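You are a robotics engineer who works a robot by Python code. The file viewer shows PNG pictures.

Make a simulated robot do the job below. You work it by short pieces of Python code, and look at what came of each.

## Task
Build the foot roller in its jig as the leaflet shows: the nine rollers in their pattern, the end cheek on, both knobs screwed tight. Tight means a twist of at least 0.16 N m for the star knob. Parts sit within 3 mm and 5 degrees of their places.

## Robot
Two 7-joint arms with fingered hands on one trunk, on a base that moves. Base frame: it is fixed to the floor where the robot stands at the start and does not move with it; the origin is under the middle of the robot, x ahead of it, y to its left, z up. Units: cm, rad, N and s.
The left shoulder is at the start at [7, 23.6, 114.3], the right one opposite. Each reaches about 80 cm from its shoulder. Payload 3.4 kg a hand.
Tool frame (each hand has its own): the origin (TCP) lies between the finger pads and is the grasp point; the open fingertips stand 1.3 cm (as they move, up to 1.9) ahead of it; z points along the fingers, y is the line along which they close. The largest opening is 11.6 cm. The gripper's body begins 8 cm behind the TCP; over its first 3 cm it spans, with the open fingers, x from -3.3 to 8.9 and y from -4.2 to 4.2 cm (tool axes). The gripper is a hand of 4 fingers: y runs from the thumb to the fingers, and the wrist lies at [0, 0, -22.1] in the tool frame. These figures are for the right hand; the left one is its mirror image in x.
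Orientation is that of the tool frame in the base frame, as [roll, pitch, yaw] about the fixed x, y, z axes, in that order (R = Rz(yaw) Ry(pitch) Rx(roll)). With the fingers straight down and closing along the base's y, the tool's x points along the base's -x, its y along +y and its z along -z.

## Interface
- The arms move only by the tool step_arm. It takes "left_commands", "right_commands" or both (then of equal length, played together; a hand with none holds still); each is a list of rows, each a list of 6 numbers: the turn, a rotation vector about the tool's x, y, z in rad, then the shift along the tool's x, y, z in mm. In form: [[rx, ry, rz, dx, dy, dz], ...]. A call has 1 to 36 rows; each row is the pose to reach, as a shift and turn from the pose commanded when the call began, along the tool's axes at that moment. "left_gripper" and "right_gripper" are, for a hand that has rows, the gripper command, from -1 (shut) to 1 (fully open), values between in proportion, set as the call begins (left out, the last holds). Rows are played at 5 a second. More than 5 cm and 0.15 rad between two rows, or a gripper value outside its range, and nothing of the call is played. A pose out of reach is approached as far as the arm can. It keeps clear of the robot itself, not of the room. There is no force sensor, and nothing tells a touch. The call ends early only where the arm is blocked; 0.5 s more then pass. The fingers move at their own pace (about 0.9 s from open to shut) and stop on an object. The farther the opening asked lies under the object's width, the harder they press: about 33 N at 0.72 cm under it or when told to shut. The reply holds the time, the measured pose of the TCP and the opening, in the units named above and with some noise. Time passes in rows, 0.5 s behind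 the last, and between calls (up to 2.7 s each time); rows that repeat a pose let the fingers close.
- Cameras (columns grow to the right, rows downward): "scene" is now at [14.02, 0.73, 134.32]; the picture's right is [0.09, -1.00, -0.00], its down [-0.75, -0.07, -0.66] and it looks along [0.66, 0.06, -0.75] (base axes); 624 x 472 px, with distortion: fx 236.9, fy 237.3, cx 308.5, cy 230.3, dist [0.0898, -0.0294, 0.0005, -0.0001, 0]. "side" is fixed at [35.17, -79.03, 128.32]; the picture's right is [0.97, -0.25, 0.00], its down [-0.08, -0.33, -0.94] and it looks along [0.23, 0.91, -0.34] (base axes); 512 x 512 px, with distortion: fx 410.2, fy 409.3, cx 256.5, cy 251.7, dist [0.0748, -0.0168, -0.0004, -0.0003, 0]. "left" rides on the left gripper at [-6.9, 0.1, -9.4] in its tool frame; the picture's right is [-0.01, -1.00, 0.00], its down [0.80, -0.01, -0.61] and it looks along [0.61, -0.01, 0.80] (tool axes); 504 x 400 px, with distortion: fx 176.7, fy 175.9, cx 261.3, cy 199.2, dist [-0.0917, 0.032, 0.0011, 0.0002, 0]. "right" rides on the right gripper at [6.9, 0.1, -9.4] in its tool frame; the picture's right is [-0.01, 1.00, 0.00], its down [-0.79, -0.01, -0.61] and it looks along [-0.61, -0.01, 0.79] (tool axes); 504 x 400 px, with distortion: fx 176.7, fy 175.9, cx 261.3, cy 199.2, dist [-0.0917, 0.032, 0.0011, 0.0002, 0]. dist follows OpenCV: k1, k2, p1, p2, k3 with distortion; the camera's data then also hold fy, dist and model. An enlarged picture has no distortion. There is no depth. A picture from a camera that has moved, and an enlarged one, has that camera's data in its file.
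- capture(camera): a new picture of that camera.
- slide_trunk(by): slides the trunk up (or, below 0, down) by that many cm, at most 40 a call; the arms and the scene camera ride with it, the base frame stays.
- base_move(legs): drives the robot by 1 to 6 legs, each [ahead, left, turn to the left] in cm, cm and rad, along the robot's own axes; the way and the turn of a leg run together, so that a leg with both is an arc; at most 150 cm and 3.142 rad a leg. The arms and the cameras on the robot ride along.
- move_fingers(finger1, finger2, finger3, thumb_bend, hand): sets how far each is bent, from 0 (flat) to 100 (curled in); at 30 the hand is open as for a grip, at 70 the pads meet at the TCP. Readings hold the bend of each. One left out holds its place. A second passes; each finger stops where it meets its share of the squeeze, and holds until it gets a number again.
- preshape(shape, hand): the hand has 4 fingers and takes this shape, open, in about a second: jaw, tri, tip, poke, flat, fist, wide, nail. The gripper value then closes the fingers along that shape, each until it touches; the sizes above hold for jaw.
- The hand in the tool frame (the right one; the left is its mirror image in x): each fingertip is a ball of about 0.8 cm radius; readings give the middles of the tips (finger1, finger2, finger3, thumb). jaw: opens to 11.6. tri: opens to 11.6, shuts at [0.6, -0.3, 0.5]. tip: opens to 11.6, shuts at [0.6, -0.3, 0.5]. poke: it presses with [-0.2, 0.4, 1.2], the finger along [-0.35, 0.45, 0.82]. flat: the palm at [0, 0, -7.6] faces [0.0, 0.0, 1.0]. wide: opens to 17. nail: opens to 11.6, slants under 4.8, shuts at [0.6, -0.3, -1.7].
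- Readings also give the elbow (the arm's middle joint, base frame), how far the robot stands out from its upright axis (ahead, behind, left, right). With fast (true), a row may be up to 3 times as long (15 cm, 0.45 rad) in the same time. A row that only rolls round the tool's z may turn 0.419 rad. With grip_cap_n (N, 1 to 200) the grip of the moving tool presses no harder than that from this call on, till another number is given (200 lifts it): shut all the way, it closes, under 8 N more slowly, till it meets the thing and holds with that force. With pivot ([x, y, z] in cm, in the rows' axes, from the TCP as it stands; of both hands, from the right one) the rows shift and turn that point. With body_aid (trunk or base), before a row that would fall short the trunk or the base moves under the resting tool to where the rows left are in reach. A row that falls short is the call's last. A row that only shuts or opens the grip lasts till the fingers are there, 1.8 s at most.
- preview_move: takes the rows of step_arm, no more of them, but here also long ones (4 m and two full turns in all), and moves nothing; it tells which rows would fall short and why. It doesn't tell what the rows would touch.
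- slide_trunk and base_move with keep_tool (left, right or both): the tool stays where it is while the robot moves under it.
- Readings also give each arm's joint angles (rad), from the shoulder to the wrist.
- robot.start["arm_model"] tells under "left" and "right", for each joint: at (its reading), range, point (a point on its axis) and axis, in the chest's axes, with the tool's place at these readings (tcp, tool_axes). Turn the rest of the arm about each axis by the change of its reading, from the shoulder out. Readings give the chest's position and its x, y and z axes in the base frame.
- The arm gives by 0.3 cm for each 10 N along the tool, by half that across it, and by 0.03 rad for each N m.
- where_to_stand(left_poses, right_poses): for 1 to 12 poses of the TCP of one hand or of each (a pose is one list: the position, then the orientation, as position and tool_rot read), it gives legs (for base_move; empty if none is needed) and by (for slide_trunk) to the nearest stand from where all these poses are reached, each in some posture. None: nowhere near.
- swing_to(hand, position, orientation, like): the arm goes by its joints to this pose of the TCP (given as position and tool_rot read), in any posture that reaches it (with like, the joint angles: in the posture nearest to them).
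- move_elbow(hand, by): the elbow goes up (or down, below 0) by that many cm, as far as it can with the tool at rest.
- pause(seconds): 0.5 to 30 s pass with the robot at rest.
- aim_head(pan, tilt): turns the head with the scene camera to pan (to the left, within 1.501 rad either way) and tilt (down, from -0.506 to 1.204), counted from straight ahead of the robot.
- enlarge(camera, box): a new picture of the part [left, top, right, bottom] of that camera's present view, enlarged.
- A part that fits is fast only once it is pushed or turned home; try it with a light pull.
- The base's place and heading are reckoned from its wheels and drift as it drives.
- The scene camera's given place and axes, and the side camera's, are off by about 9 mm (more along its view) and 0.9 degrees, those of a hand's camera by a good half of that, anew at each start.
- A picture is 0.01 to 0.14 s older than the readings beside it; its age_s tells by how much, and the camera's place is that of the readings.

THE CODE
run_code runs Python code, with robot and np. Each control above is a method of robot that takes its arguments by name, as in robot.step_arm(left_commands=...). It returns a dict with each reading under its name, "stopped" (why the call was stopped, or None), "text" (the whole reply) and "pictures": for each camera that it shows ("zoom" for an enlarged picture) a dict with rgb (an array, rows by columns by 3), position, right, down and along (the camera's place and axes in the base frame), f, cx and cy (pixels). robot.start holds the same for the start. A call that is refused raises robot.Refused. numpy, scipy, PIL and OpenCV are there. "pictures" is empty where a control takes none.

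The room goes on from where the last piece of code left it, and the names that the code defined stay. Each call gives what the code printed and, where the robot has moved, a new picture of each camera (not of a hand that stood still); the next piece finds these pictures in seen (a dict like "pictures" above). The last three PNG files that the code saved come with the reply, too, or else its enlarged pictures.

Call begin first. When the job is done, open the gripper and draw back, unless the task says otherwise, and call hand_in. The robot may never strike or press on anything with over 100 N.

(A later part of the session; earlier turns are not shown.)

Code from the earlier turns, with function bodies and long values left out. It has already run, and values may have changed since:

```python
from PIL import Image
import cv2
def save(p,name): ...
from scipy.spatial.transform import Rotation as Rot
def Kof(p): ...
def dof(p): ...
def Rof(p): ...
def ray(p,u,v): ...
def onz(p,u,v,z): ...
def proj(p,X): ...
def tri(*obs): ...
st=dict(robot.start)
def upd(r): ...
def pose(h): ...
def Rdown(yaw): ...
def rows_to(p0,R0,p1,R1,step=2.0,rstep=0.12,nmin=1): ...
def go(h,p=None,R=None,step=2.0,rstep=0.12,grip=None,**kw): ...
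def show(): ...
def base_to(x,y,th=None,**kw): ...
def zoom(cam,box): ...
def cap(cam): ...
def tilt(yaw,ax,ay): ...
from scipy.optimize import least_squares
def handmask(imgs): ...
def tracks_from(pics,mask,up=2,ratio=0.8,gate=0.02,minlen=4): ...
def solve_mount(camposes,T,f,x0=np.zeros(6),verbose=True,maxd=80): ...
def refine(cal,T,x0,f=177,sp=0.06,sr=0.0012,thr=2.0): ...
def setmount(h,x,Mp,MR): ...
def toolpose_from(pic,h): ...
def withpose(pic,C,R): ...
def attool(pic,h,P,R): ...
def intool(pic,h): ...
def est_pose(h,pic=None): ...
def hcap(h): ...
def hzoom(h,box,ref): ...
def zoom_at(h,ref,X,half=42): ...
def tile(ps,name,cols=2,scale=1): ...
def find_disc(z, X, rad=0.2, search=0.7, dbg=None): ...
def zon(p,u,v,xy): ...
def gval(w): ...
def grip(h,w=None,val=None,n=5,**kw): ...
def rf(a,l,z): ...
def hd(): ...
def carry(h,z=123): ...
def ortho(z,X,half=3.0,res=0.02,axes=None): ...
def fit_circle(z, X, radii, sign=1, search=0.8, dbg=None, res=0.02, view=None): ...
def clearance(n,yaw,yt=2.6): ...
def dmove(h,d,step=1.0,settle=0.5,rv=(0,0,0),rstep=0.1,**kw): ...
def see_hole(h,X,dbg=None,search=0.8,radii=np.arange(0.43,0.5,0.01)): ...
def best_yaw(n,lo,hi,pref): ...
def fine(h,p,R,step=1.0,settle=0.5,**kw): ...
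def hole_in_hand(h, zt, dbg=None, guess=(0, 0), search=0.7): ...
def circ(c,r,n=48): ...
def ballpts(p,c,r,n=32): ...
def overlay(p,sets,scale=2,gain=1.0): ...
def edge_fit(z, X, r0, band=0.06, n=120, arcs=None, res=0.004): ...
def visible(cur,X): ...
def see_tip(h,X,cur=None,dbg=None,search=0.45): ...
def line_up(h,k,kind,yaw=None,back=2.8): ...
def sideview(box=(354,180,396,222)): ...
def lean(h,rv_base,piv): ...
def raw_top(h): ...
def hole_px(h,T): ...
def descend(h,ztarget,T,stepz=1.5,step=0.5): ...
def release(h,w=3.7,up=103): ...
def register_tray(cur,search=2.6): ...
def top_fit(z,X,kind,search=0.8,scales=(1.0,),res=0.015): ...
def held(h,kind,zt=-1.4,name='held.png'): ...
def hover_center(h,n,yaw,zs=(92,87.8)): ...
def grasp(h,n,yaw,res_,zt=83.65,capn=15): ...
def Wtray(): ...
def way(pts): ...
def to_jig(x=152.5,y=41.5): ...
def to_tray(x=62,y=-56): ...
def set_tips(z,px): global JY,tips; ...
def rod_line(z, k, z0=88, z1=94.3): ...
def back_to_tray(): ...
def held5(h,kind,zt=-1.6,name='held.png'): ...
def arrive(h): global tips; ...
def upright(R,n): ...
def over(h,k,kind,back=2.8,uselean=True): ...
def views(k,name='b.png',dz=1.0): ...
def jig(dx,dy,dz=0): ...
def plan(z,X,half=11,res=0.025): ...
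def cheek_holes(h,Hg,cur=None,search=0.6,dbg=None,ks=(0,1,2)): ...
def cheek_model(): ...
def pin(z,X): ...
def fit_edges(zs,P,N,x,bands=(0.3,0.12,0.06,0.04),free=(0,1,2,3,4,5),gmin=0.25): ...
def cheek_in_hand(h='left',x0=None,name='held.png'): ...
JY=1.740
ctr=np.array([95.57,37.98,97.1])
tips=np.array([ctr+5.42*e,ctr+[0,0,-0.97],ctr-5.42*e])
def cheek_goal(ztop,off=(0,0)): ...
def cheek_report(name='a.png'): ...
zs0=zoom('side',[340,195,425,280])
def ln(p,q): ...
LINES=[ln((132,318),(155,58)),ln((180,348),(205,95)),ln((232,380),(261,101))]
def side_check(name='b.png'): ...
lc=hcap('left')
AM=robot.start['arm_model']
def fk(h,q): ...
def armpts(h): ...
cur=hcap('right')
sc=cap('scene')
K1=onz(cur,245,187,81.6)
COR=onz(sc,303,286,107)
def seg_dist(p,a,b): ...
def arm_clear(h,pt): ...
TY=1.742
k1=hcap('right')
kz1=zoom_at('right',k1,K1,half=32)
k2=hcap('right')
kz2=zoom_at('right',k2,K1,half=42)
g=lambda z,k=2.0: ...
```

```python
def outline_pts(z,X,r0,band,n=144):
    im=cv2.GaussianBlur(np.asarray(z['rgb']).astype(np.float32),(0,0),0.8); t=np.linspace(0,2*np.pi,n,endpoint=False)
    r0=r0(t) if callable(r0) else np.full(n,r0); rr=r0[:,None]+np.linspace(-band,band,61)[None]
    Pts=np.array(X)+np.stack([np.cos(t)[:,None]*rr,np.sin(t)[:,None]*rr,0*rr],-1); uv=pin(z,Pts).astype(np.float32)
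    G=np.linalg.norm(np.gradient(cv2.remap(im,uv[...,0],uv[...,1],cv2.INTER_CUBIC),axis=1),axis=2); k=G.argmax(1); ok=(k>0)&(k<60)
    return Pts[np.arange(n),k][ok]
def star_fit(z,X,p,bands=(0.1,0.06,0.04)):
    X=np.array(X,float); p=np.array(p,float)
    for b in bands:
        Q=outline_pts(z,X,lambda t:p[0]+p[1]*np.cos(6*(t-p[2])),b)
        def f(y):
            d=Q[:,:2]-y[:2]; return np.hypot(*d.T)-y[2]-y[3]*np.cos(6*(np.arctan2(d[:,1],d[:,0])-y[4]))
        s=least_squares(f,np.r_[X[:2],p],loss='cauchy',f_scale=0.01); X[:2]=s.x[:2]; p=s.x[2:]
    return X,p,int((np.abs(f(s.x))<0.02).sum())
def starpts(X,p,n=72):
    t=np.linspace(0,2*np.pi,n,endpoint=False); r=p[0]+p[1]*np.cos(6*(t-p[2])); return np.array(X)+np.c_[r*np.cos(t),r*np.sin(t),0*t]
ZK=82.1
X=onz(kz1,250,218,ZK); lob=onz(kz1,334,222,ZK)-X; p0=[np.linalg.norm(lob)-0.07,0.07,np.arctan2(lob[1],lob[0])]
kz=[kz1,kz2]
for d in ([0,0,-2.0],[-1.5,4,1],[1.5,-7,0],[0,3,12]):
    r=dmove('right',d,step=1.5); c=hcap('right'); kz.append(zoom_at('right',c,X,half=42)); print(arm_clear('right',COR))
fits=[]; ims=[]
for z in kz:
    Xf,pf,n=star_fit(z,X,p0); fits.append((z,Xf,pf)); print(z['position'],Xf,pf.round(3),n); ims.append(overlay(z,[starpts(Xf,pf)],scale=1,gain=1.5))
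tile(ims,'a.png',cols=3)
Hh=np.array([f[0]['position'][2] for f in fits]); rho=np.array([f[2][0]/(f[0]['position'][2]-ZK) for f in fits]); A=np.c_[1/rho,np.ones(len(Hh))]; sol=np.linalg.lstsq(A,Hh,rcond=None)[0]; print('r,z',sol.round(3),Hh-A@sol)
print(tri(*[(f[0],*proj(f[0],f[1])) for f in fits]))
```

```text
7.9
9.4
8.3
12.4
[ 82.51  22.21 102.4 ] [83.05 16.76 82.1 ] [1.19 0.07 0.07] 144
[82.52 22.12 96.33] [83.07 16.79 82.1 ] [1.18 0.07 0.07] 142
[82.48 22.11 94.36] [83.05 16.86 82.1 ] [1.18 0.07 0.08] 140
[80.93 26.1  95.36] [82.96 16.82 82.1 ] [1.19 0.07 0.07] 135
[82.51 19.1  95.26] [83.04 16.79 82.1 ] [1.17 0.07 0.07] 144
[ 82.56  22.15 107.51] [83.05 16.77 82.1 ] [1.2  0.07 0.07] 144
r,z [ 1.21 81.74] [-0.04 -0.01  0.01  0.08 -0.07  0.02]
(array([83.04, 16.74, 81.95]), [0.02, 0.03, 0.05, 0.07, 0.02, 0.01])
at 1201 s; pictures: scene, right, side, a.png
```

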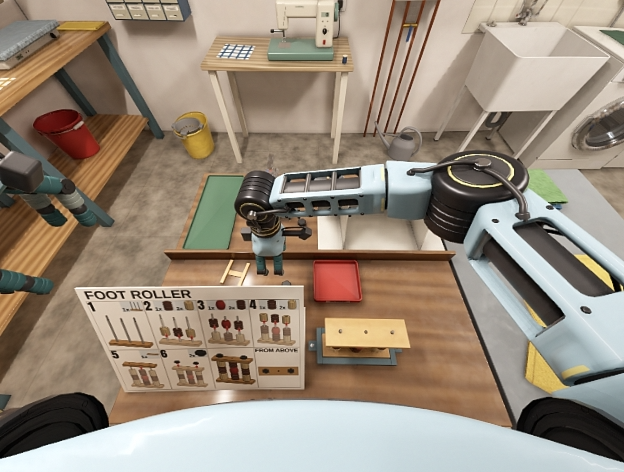

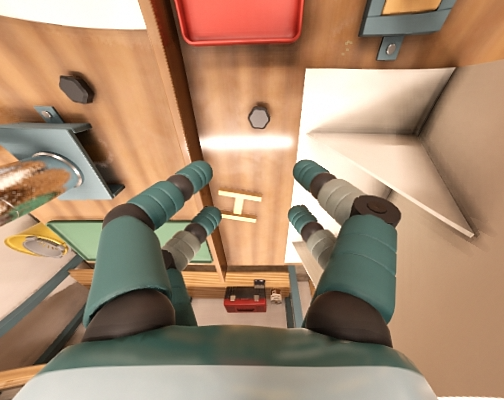

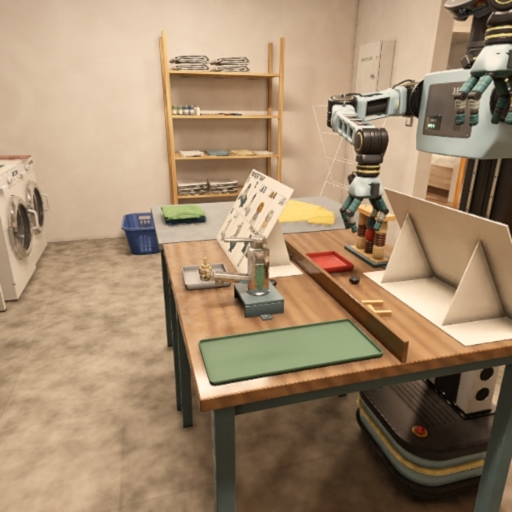

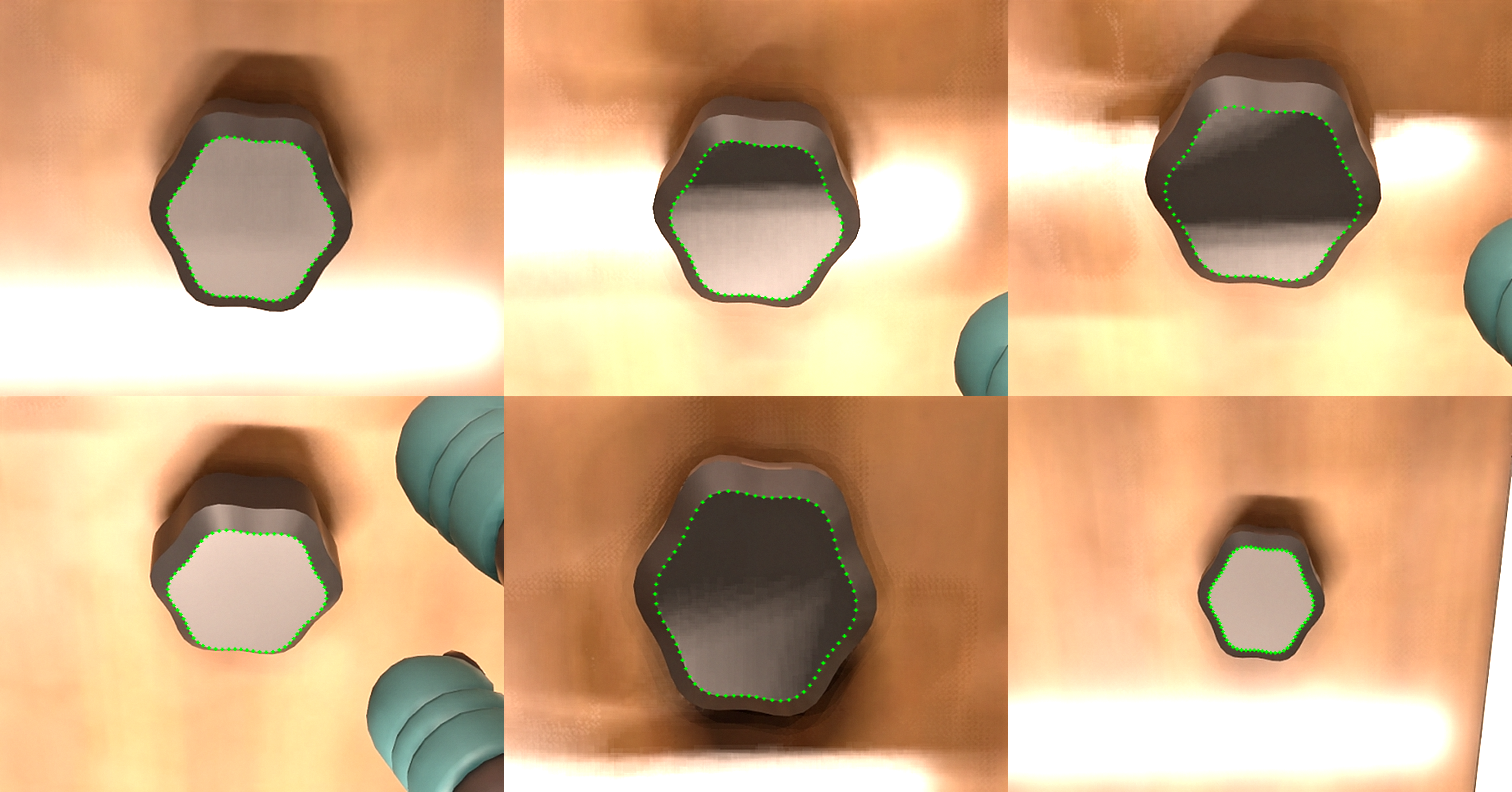

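```python
KA,KB=1.207,0.072
K=np.array([83.04,16.74,81.82]); kphi=0.072; kyaw=kphi-np.pi/6+np.pi/2; Rk=Rdown(kyaw)
def knob_model():
    t=np.linspace(0,2*np.pi,120,endpoint=False); r=KA+KB*np.cos(6*t); dr=-6*KB*np.sin(6*t)
    P=np.c_[r*np.cos(t),r*np.sin(t),0*t]; Tn=np.c_[dr*np.cos(t)-r*np.sin(t),dr*np.sin(t)+r*np.cos(t),0*t]; N=np.c_[Tn[:,1],-Tn[:,0],0*t]; return P,N/np.linalg.norm(N,axis=1)[:,None]
KP,KN=knob_model()
def see_knob(h,K,phi,name='a.png'):
    cur=hcap(h); z=zoom_at(h,cur,K,half=42); Xf,pf,n=star_fit(z,K,[KA,KB,phi],bands=(0.2,0.1,0.05)); C=z['position']; Xs=C+(Xf-C)*KA/pf[0]
    Image.fromarray(overlay(z,[starpts(Xf,pf)],scale=1,gain=1.6)).save(name); print('knob',Xf,'by size',Xs,pf.round(3),n,'tool',cur['tool'][0]); return Xf,Xs,pf[2],cur
tcp=K-Rk@[1.9,0,0]
r=go('right',[tcp[0],tcp[1],90],Rk,step=1.5,grip=gval(4.2)); r=go('right',[tcp[0],tcp[1],84.5],Rk,step=1.0); upd(robot.pause(seconds=0.5)); print(arm_clear('right',COR))
Xf,Xs,phi,cur=see_knob('right',K,kphi); tcp=Xf-Rk@[1.9,0,0]
r=fine('right',[tcp[0],tcp[1],82.3],Rk,step=0.6); P,R=est_pose('right'); zc=P[2]; print(P,arm_clear('right',COR))
Xf,Xs,phi,cur=see_knob('right',K,kphi); print('knob in tool',R.T@(Xf-P),st['right_fingertips'])
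tile([g(zoom('side',[340,262,372,294]),1.4)],'b.png',cols=1)
```

```text
8.1
knob [82.91 16.61 81.82] by size [82.93 16.64 81.89] [1.21 0.07 0.07] 142 tool [82.36 14.97 84.63]
[82.03 15.15 82.23] 7.0
knob [82.89 16.7  81.82] by size [83.   16.88 82.21] [1.26 0.07 0.07] 90 tool [82.03 15.15 82.23]
knob in tool [1.77 0.09 0.41] [[1.98, 2.93, 0.44], [-1.91, 2.92, 0.42], [-1.84, -2.85, 0.46], [1.88, -2.86, 0.34]]
at 1206 s; pictures: scene, right, side, a.png, b.png
```

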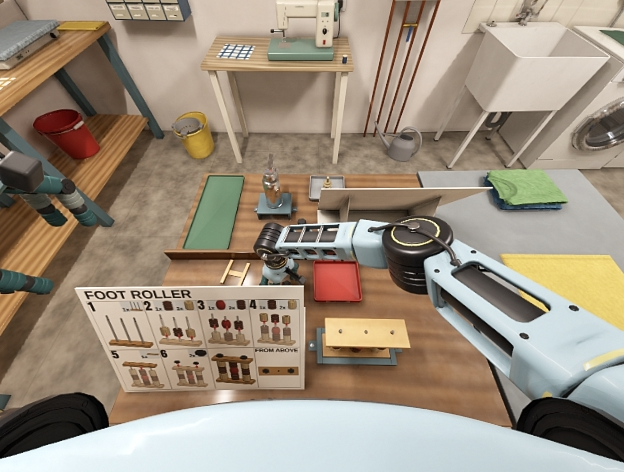

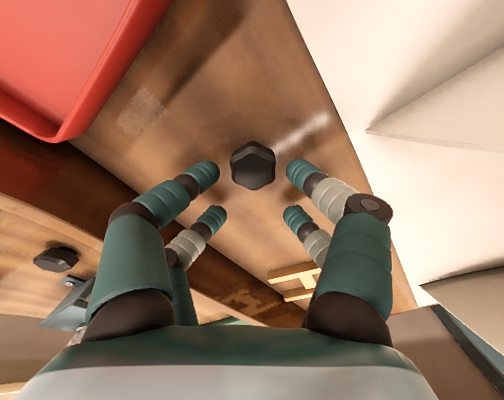

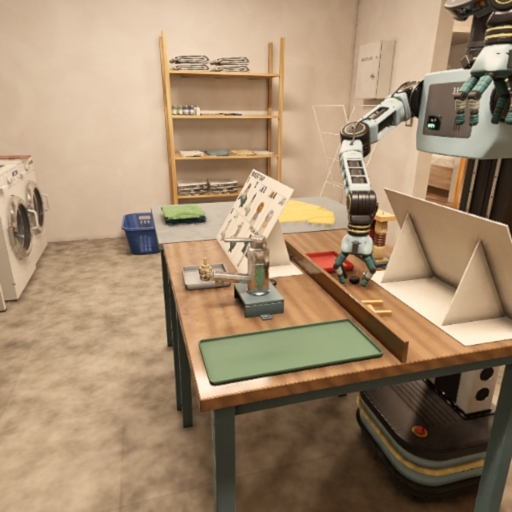

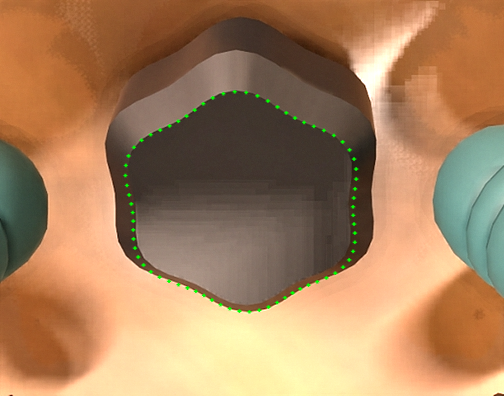

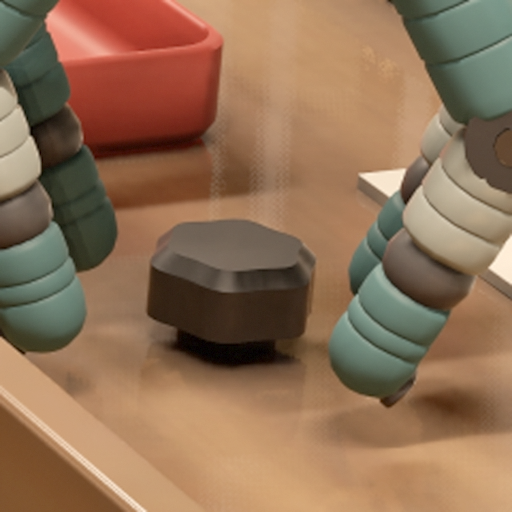

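```python
for z,Xf,pf in (fits[0],fits[1],fits[2],fits[3]):
    C=z['position']; Xs=C+(Xf-C)*KA/pf[0]; out=[]
    for c in (0.2,0.25,0.3,0.35):
        Xo,po,n=star_fit(z,Xs-[0,0,c],[1.47,0.088,pf[2]],bands=(0.08,0.05,0.03)); out.append((c,(Xo-Xs)[:2].round(3),po[:2].round(3),n))
    print(out)
```

```text
[(0.2, array([-0.  ,  0.03]), array([1.48, 0.09]), 139), (0.25, array([-0.  ,  0.02]), array([1.48, 0.08]), 139), (0.3, array([-0.,  0.]), array([1.49, 0.09]), 139), (0.35, array([ 0.  , -0.01]), array([1.49, 0.09]), 137)]
[(0.2, array([-0.01,  0.04]), array([1.48, 0.08]), 142), (0.25, array([-0.  ,  0.02]), array([1.48, 0.08]), 141), (0.3, array([-0.,  0.]), array([1.49, 0.09]), 142), (0.35, array([-0.  , -0.02]), array([1.49, 0.09]), 142)]
[(0.2, array([-0.01,  0.04]), array([1.48, 0.09]), 141), (0.25, array([-0.  ,  0.02]), array([1.48, 0.09]), 141), (0.3, array([0., 0.]), array([1.49, 0.09]), 140), (0.35, array([ 0.  , -0.02]), array([1.49, 0.09]), 141)]
[(0.2, array([-0.01,  0.07]), array([1.48, 0.08]), 130), (0.25, array([-0.01,  0.03]), array([1.48, 0.08]), 133), (0.3, array([ 0., -0.]), array([1.49, 0.08]), 134), (0.35, array([ 0.01, -0.04]), array([1.49, 0.08]), 135)]
at 1206 s; pictures: none, as the robot has not moved
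```

```python
KP2=np.vstack([KP,KP*1.235+[0,0,0.3]]); KN2=np.vstack([KN,KN])
def knob_in_tool(h,x0,name='held.png',bands=(0.12,0.06,0.04,0.03),free=(0,1,2,3,4,5),coarse=True):
    t=intool(cap(h),h); z=zoom_at(h,t,x0[:3],half=42); x0=np.array(x0,float); best=None
    zz=dict(z); zz['rgb']=np.clip(255*(np.asarray(z['rgb'])/255.)**(1/1.6),0,255)
    starts=[x0]
    if coarse: starts+=[x0+np.r_[dx,dy,0,0,0,da] for dx,dy,da in [(.15,0,0),(-.15,0,0),(0,.15,0),(0,-.15,0),(0,0,.2),(0,0,-.2)]]
    for s in starts:
        try:
            x,n,m=fit_edges([zz],KP2,KN2,s,bands=bands[:2],free=(0,1,2,5)); x,n,m=fit_edges([zz],KP2,KN2,x,bands=bands[1:],free=free)
        except Exception as e: continue
        if best is None or n>best[1]: best=(x,n,m)
        if n>200: break
    x,n,m=best; A=Rot.from_rotvec(x[3:]).as_matrix(); ph=np.arctan2(A[1,0],A[0,0])
    print('knob at',x[:3].round(2),'axis',A[:,2].round(3),'lobe %.3f'%((ph+np.pi/6)%(np.pi/3)-np.pi/6),n,m)
    Image.fromarray(overlay(zz,[KP2[::2]@A.T+x[:3]],scale=1)).save(name); return x
xk=knob_in_tool('right',np.array([1.9,0.05,0.35,0,0,0.]))
P,R=est_pose('right'); dxy=R@np.array([xk[0]-1.9,xk[1],0]); dz=-(xk[2]+0.2)
r=dmove('right',[dxy[0],dxy[1],dz],step=0.2); P1,_=est_pose('right'); print(P,P1,dz)
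xk=knob_in_tool('right',np.array([1.9,0.0,-0.2,0,0,0.]))
tile([g(zoom('side',[340,262,372,294]),1.4)],'b.png',cols=1)
```

```text
knob at [1.84 0.08 0.38] axis [-0.01  0.    1.  ] lobe -0.003 227 240
[82.03 15.15 82.23] [82.05 15.   81.65] -0.5828841478009472
knob at [ 2.   -0.   -0.23] axis [-0.01  0.    1.  ] lobe -0.004 226 238
at 1208 s; pictures: scene, right, side, held.png, b.png
```

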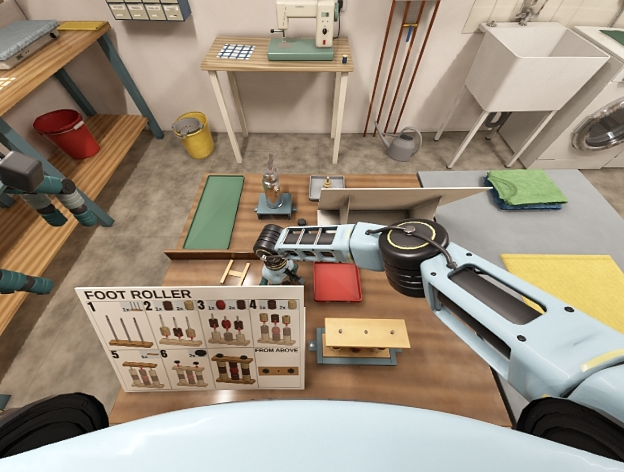

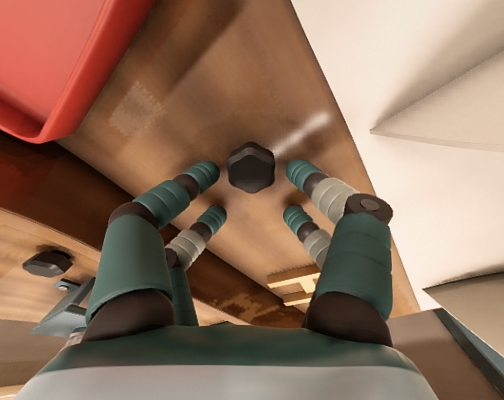

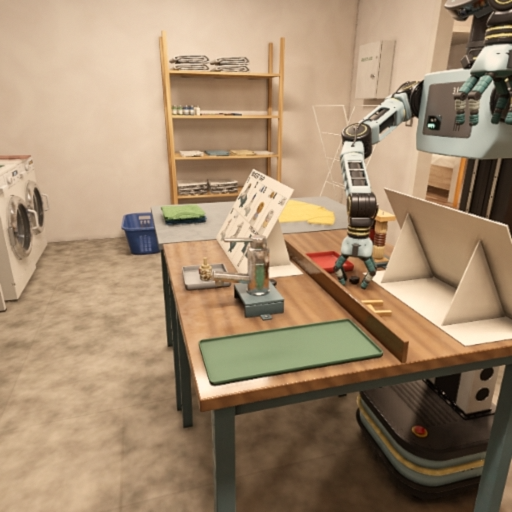

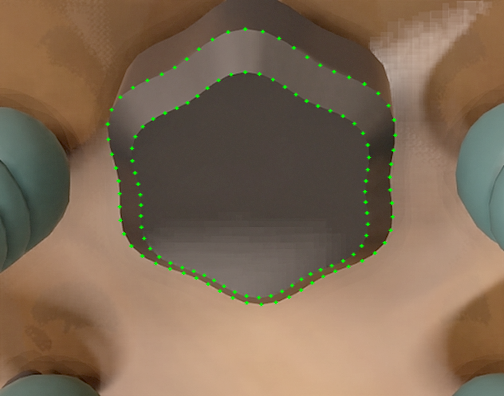

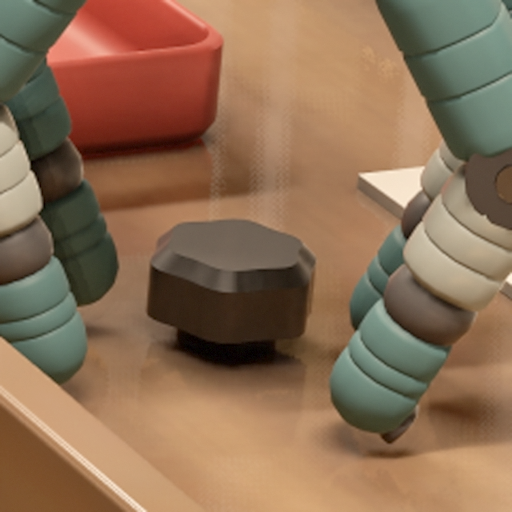

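```python
P,R=est_pose('right'); r=dmove('right',R@[0.1,0,0.03])
xk=knob_in_tool('right',xk+[-0.1,0,0,0,0,0])
r=grip('right',val=-1,n=9,grip_cap_n=16); print(st['right_grip_width'],st['right_fingertips'],st['right_bend']); xk=knob_in_tool('right',xk)
r=dmove('right',[0,0,1.5],step=0.5); print(est_pose('right')[0],st['right_fingertips']); xk=knob_in_tool('right',xk)
upd(robot.pause(seconds=5)); xk=knob_in_tool('right',xk)
tile([g(zoom('side',[340,258,372,290]),1.4)],'b.png',cols=1)
```

```text
knob at [ 1.89  0.07 -0.29] axis [-0.01  0.    1.  ] lobe -0.004 231 240
1.8 [[1.89, 2.02, 0.39], [-1.89, 0.58, 0.35], [-1.9, -0.57, 0.36], [1.84, -2.09, 0.36]] [62.0, 71.0, 71.0, 60.0]
knob at [ 2.02 -0.   -0.41] axis [ 0. -0.  1.] lobe -0.014 217 237
[82.17 14.95 83.07] [[1.89, 2.02, 0.39], [-1.89, 0.58, 0.35], [-1.9, -0.57, 0.36], [1.84, -2.09, 0.36]]
knob at [ 2.02 -0.   -0.4 ] axis [ 0. -0.  1.] lobe -0.011 213 236
knob at [ 2.02 -0.   -0.4 ] axis [ 0. -0.  1.] lobe -0.014 220 239
at 1218 s; pictures: scene, right, side, held.png, b.png
```

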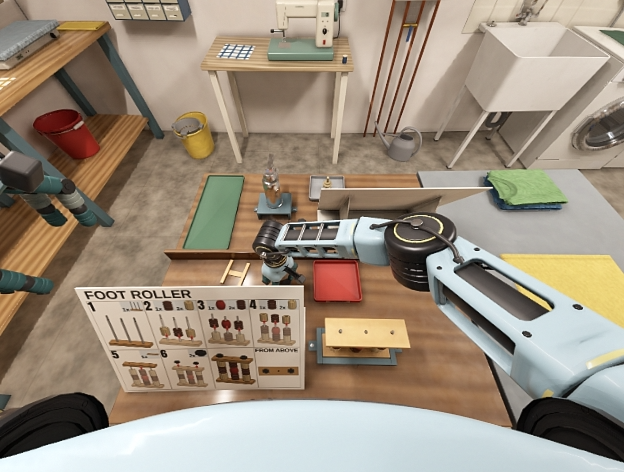

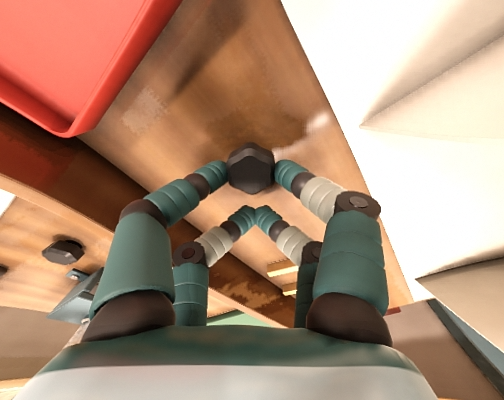

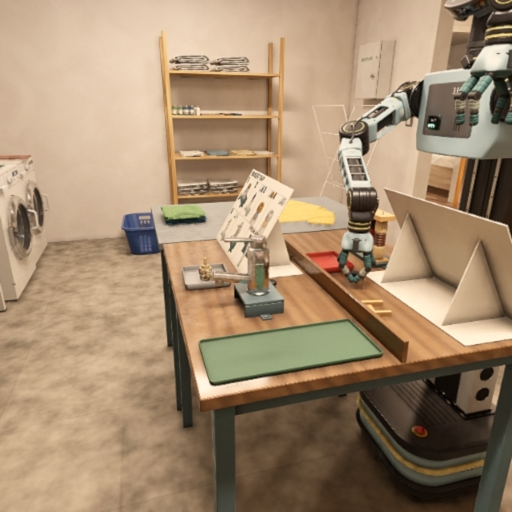

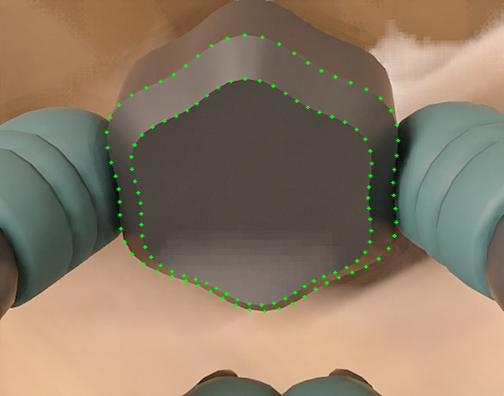

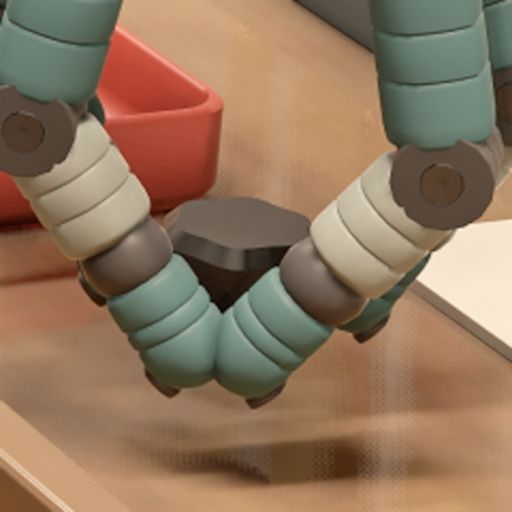

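```python
r=dmove('right',[-0.5,0,14],step=1.2,settle=0); r=go('right',[82,18,117],Rdown(TY),step=2)
r=go('right',rf(37,-15,122),Rdown(TY),step=2.5); r=go('left',rf(33,24,123),step=3)
r=base_to(142,41,-2.97); print(st['robot x, y, heading'])
r=go('right',[ctr[0]+0.5,ctr[1]-5,112],Rdown(JY),step=2.5); upd(robot.pause(seconds=0.5))
xk=knob_in_tool('right',xk)
cur=hcap('right'); z=hzoom('right',[190,15,325,150],cur); Image.fromarray(overlay(z,[tips],scale=2)).save('a.png')
```

```text
[142.49, 41.35, -2.962]
knob at [ 2.23 -0.06 -0.56] axis [0.02 0.01 1.  ] lobe 0.003 218 235
at 1233 s; pictures: scene, right, left, side, held.png, a.png
```

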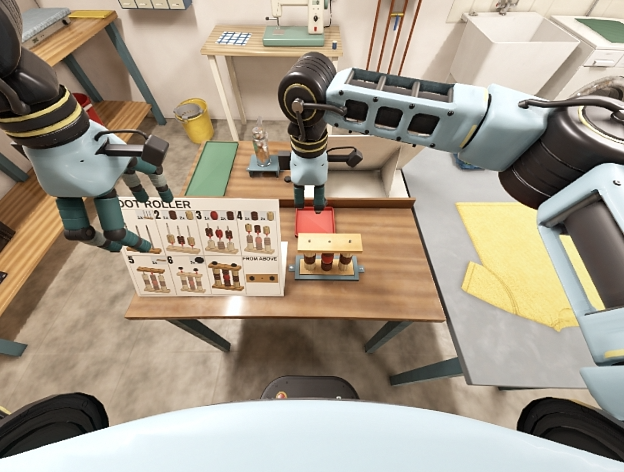

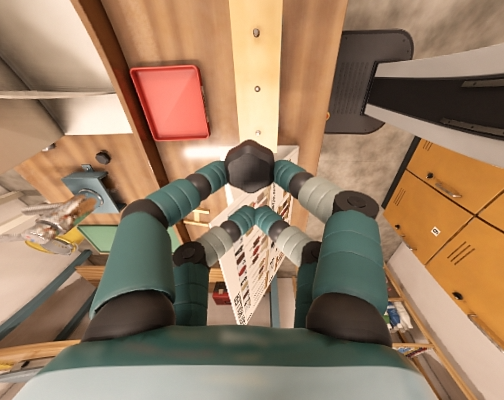

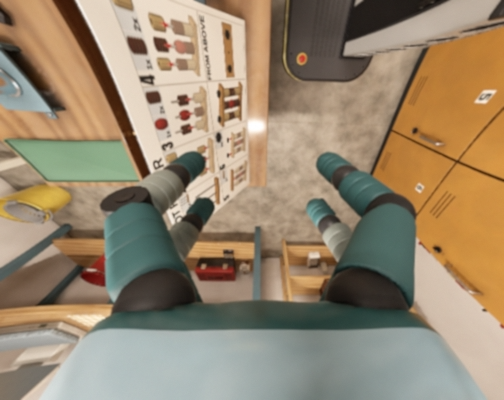

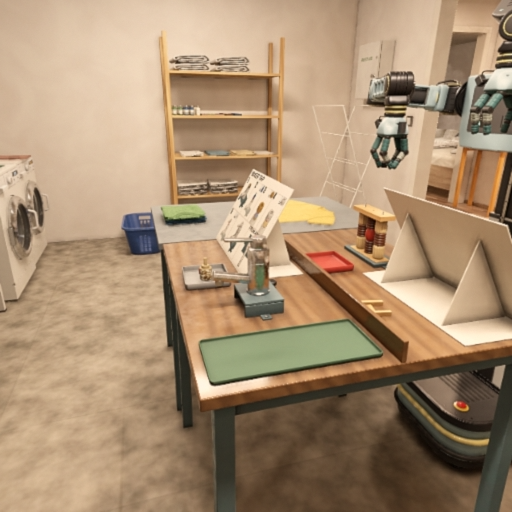

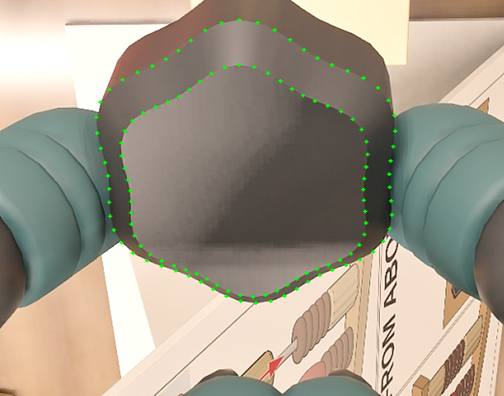

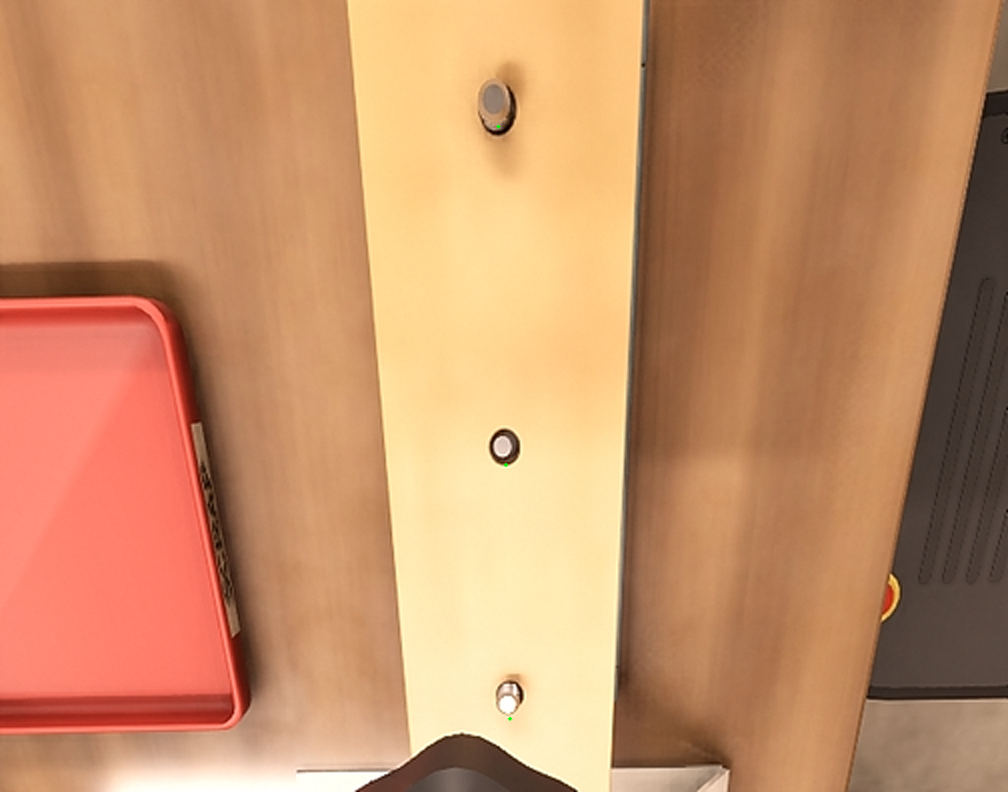

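```python
tips=np.array([onz(z,u/2,v/2,zz) for (u,v),zz in zip([(495,99),(503,446),(508,703)],[97.1,96.13,97.1])]); d=tips[0]-tips[2]; JY=np.arctan2(d[1],d[0]); print(tips,JY,np.linalg.norm(d))
def knob_over(h,k,yaw,xk,gap=0.35):
    R=Rdown(yaw); X=tips[k]; dbg=[]
    tgt=X-R@[xk[0]+2.4,xk[1],xk[2]+1.8+1.5]
    r=go(h,tgt,R,step=1.2); upd(robot.pause(seconds=0.5)); r=fine(h,tgt,R)
    xk=knob_in_tool(h,xk)
    Pt,rr,s,cur,z=see_tip(h,X,None,dbg); P,Rm=cur['tool']; print('tip',Pt,Pt-X,round(s,2))
    A=Rot.from_rotvec(xk[3:]).as_matrix(); d=Pt-(P+Rm@(xk[:3]+1.8*A[:,2])); print('to go',d)
    tile([z,dbg[0],np.asarray(Image.open('held.png'))],'a.png',cols=3)
    if s>0.55:
        r=dmove(h,[d[0],d[1],0],step=0.8,settle=0); r=dmove(h,[0,0,d[2]+gap],step=0.5); print(est_pose(h)[0])
    return xk
def knob_views(k,name='b.png'):
    cx,cy=[(365,210),(373,214),(382,215)][k]
    s1=zoom('side',[cx-11,cy-15,cx+13,cy+9]); im=g(s1,1.3).astype(np.uint8).copy()
    L=LINES[k]
    for v in np.arange(-40,200,1.5):
        u=L[0]+L[1]*v-1.2; uu=(u-zs0['cx'])/zs0['f']*s1['f']+s1['cx']; vv=(v-zs0['cy'])/zs0['f']*s1['f']+s1['cy']; cv2.circle(im,(int(uu*16),int(vv*16)),14,(0,255,0),-1,cv2.LINE_AA,4)
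    sc=cap('scene'); u,v=proj(sc,tips[k]); s2=zoom('scene',[u-18,v-16,u+18,v+12]); tile([im,g(s2,1.3)],name)
y0=JY+np.pi+0.35
r=go('right',[tips[0,0],tips[0,1]+3,109],Rdown(JY+1.7),step=2); r=go('right',[tips[0,0],tips[0,1]+4.5,106],Rdown(y0),step=2); print(st['right_joint angles'])
xk=knob_over('right',0,y0,xk); knob_views(0); print(st['right_joint angles'])
```

```text
[[94.56 43.66 97.1 ]
 [95.47 38.32 96.13]
 [96.4  33.   97.1 ]] 1.741473637673919 10.82104131775085
[1.532, 0.757, -1.597, 1.843, -1.613, 1.531, -2.402]
knob at [ 2.46 -0.07 -0.75] axis [0.06 0.01 1.  ] lobe 0.002 215 237
tip [94.38 43.63 97.1 ] [-0.19 -0.04  0.  ] 0.8
to go [ 0.84 -1.81 -1.77]
[93.2  45.83 98.43]
[1.403, 0.63, -1.663, 1.674, -1.731, 1.398, -2.421]
at 1246 s; pictures: scene, right, side, held.png, a.png, b.png
```

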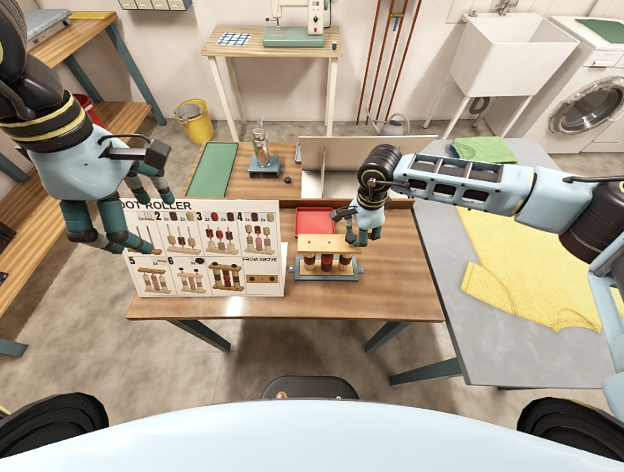

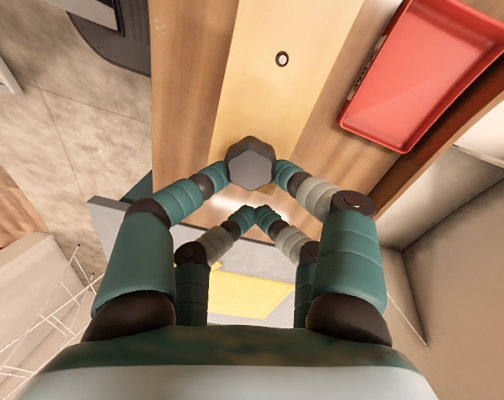

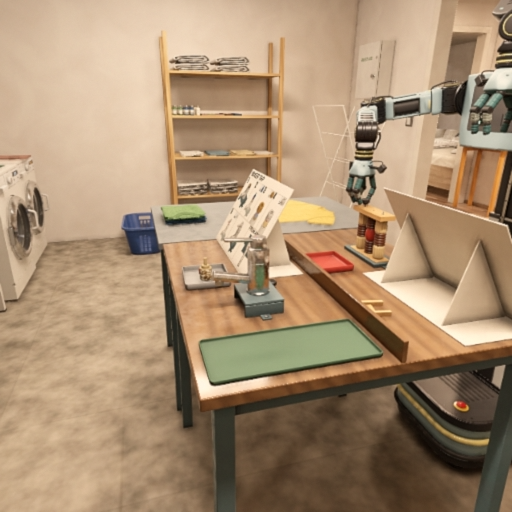

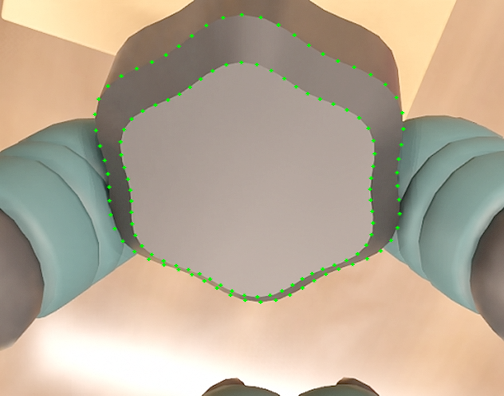

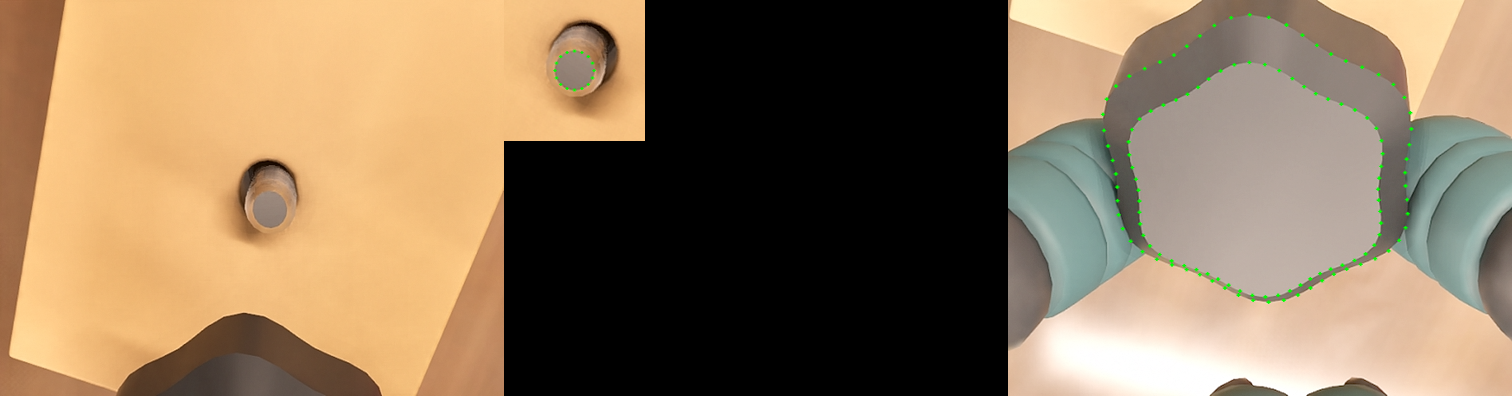

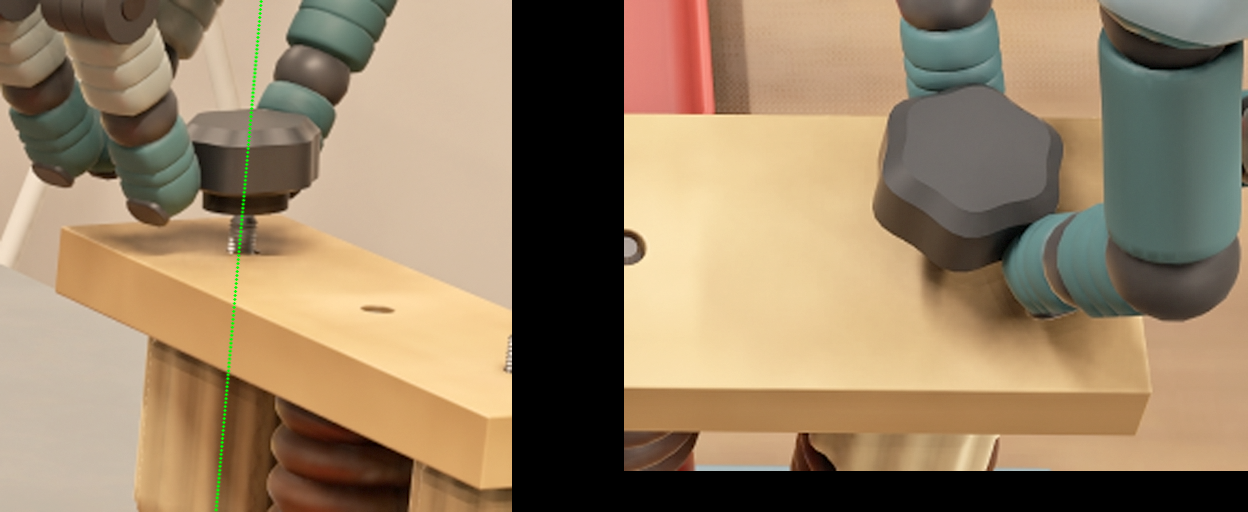

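```python
def knob_base(h,xk):
    P,R=est_pose(h); A=R@Rot.from_rotvec(xk[3:]).as_matrix(); c=P+R@xk[:3]; print('   knob top',c,'axis',A[:,2].round(3),'hub off',(c+1.8*A[:,2]-tips[KI])[:2],'tool z %.2f'%P[2]); return c,A
KI=0; tips[0,:2]=[94.38,43.63]
xk=knob_in_tool('right',xk); c,A=knob_base('right',xk)
n=A[:,2]; ax=np.cross(n,[0,0,-1.]); hub=xk[:3]+1.8*Rot.from_rotvec(xk[3:]).as_matrix()[:,2]
r=lean('right',ax,hub); xk=knob_in_tool('right',xk); c,A=knob_base('right',xk)
for i in range(3):
    r=dmove('right',[0,0,-0.15],settle=0); xk=knob_in_tool('right',xk); c,A=knob_base('right',xk)
knob_views(0)
```

```text
knob at [ 2.46  0.03 -0.7 ] axis [ 0.06 -0.02  1.  ] lobe 0.004 228 238
   knob top [94.39 43.68 99.12] axis [ 0.04 -0.04 -1.  ] hub off [ 0.09 -0.02] tool z 98.43
knob at [ 2.46  0.02 -0.71] axis [ 0.06 -0.02  1.  ] lobe 0.005 228 239
   knob top [94.43 43.56 99.22] axis [ 0.  0. -1.] hub off [ 0.05 -0.06] tool z 98.66
knob at [ 2.46  0.03 -0.71] axis [ 0.06 -0.02  1.  ] lobe 0.004 222 239
   knob top [94.37 43.61 99.06] axis [ 0. -0. -1.] hub off [-0.01 -0.02] tool z 98.50
knob at [ 2.46  0.02 -0.71] axis [ 0.06 -0.02  1.  ] lobe 0.004 221 239
   knob top [94.39 43.65 98.95] axis [ 0.  0. -1.] hub off [0.01 0.03] tool z 98.39
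knob at [ 2.47  0.02 -0.7 ] axis [ 0.06 -0.01  1.  ] lobe 0.005 223 238
   knob top [94.44 43.6  98.57] axis [-0. -0. -1.] hub off [ 0.06 -0.03] tool z 98.02
at 1249 s; pictures: scene, right, side, held.png, b.png
```

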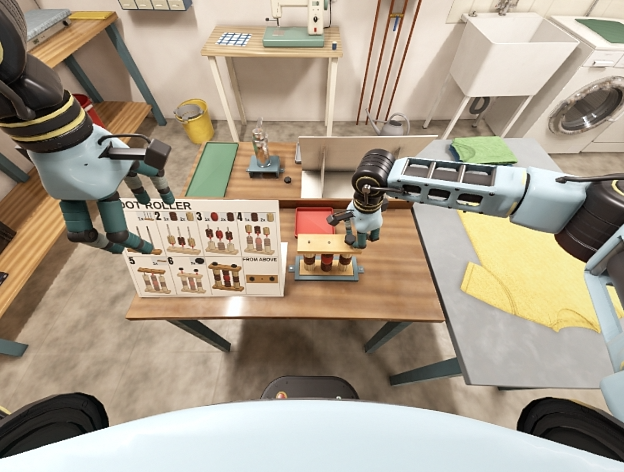

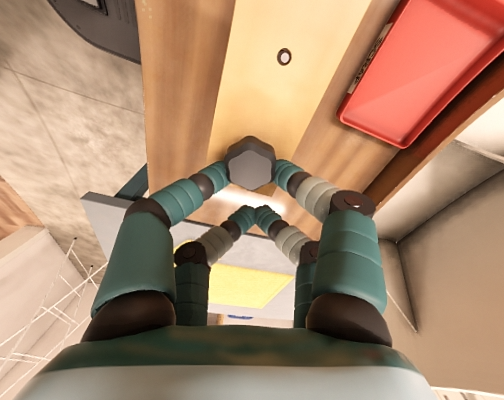

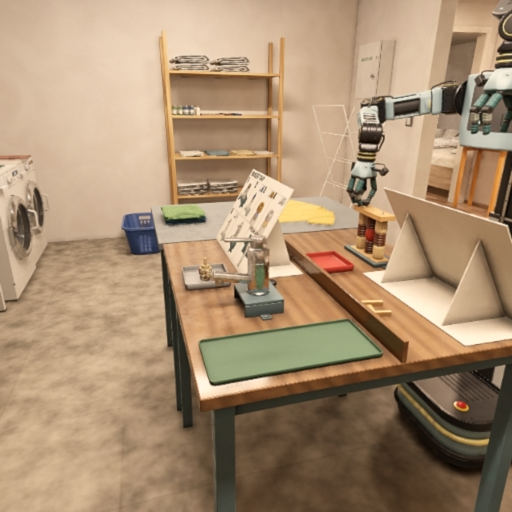

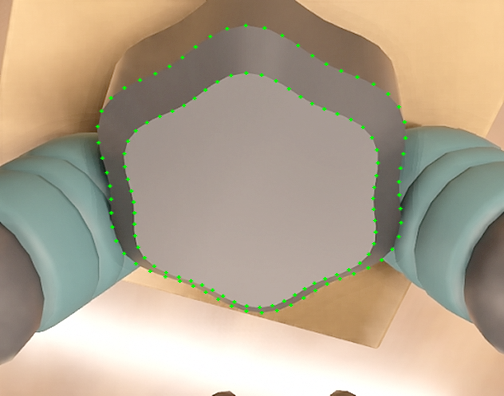

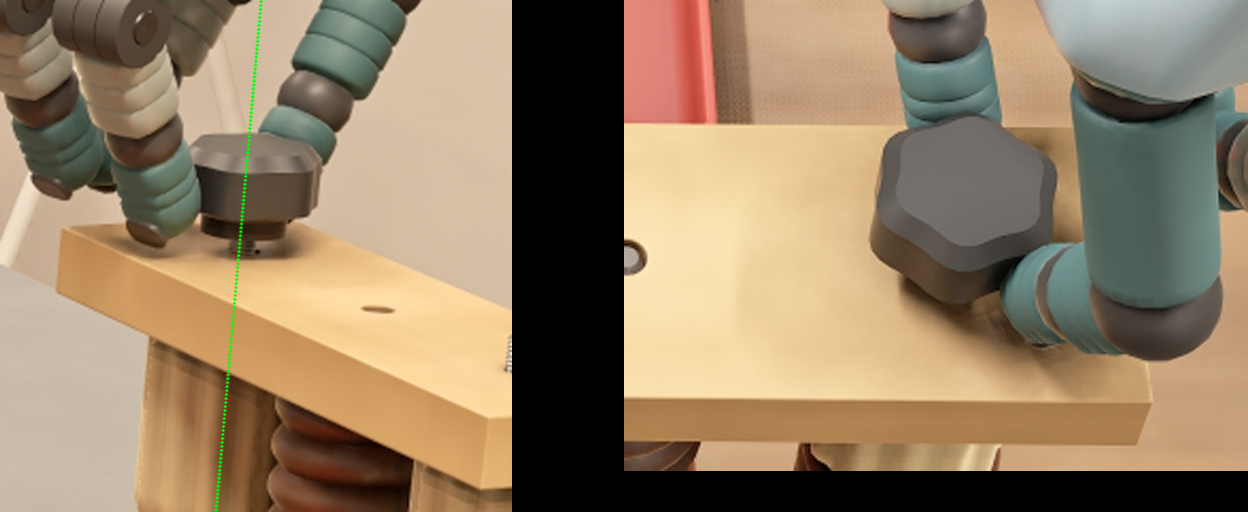

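```python
print(pose('right'), xk, tips)
knob_views(0)
```

```text
(array([93.12, 45.73, 98.01]), array([[ 0.5 , -0.87, -0.04],
       [-0.86, -0.5 ,  0.04],
       [-0.06,  0.02, -1.  ]])) [ 2.47  0.02 -0.7   0.02  0.06  0.  ] [[94.38 43.63 97.1 ]
 [95.47 38.32 96.13]
 [96.4  33.   97.1 ]]
at 1249 s; pictures: b.png
```

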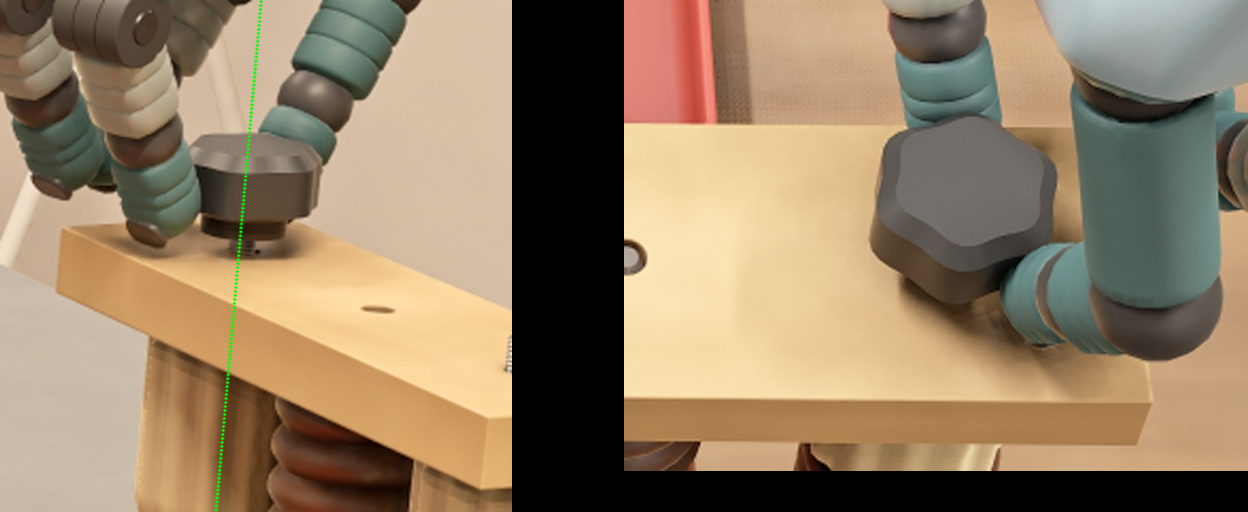

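```python
xk=knob_in_tool('right',xk,coarse=False); c,A=knob_base('right',xk)
r=dmove('right',[0,0,-0.1],step=0.1)
xk=knob_in_tool('right',xk,coarse=False); c,A=knob_base('right',xk)
print(st['right_joint angles'], st['right_grip_width'])
for k in st:
    if 'right' in k: print(k, st[k])
knob_views(0)
```

```text
knob at [ 2.47  0.01 -0.71] axis [ 0.06 -0.02  1.  ] lobe 0.009 220 238
   knob top [94.44 43.6  98.58] axis [-0.  0. -1.] hub off [ 0.06 -0.03] tool z 98.02
knob at [ 2.46 -0.   -0.74] axis [ 0.06 -0.02  1.  ] lobe 0.006 221 237
   knob top [94.44 43.6  98.58] axis [ 0. -0. -1.] hub off [ 0.06 -0.03] tool z 97.99
[1.408, 0.609, -1.689, 1.693, -1.789, 1.407, -2.374] 1.35
right_position [93.1, 45.72, 97.98]
right_tool_rot [3.125, 0.06, -1.048]
right_grip_width 1.35
right_shape jaw
right_bend [64.0, 71.0, 71.0, 62.0]
right_fingertips [[1.91, 1.68, 0.44], [-1.84, 0.59, 0.5], [-1.86, -0.49, 0.43], [1.88, -1.79, 0.46]]
right_joint angles [1.408, 0.609, -1.689, 1.693, -1.789, 1.407, -2.374]
right_elbow [105.62, 72.44, 126.39]
right joints allow a turn about the tool's z of [5.76, -0.524]
right hand out of reach, approached as far as the arm can row 1
at 1250 s; pictures: scene, side, held.png, b.png
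```

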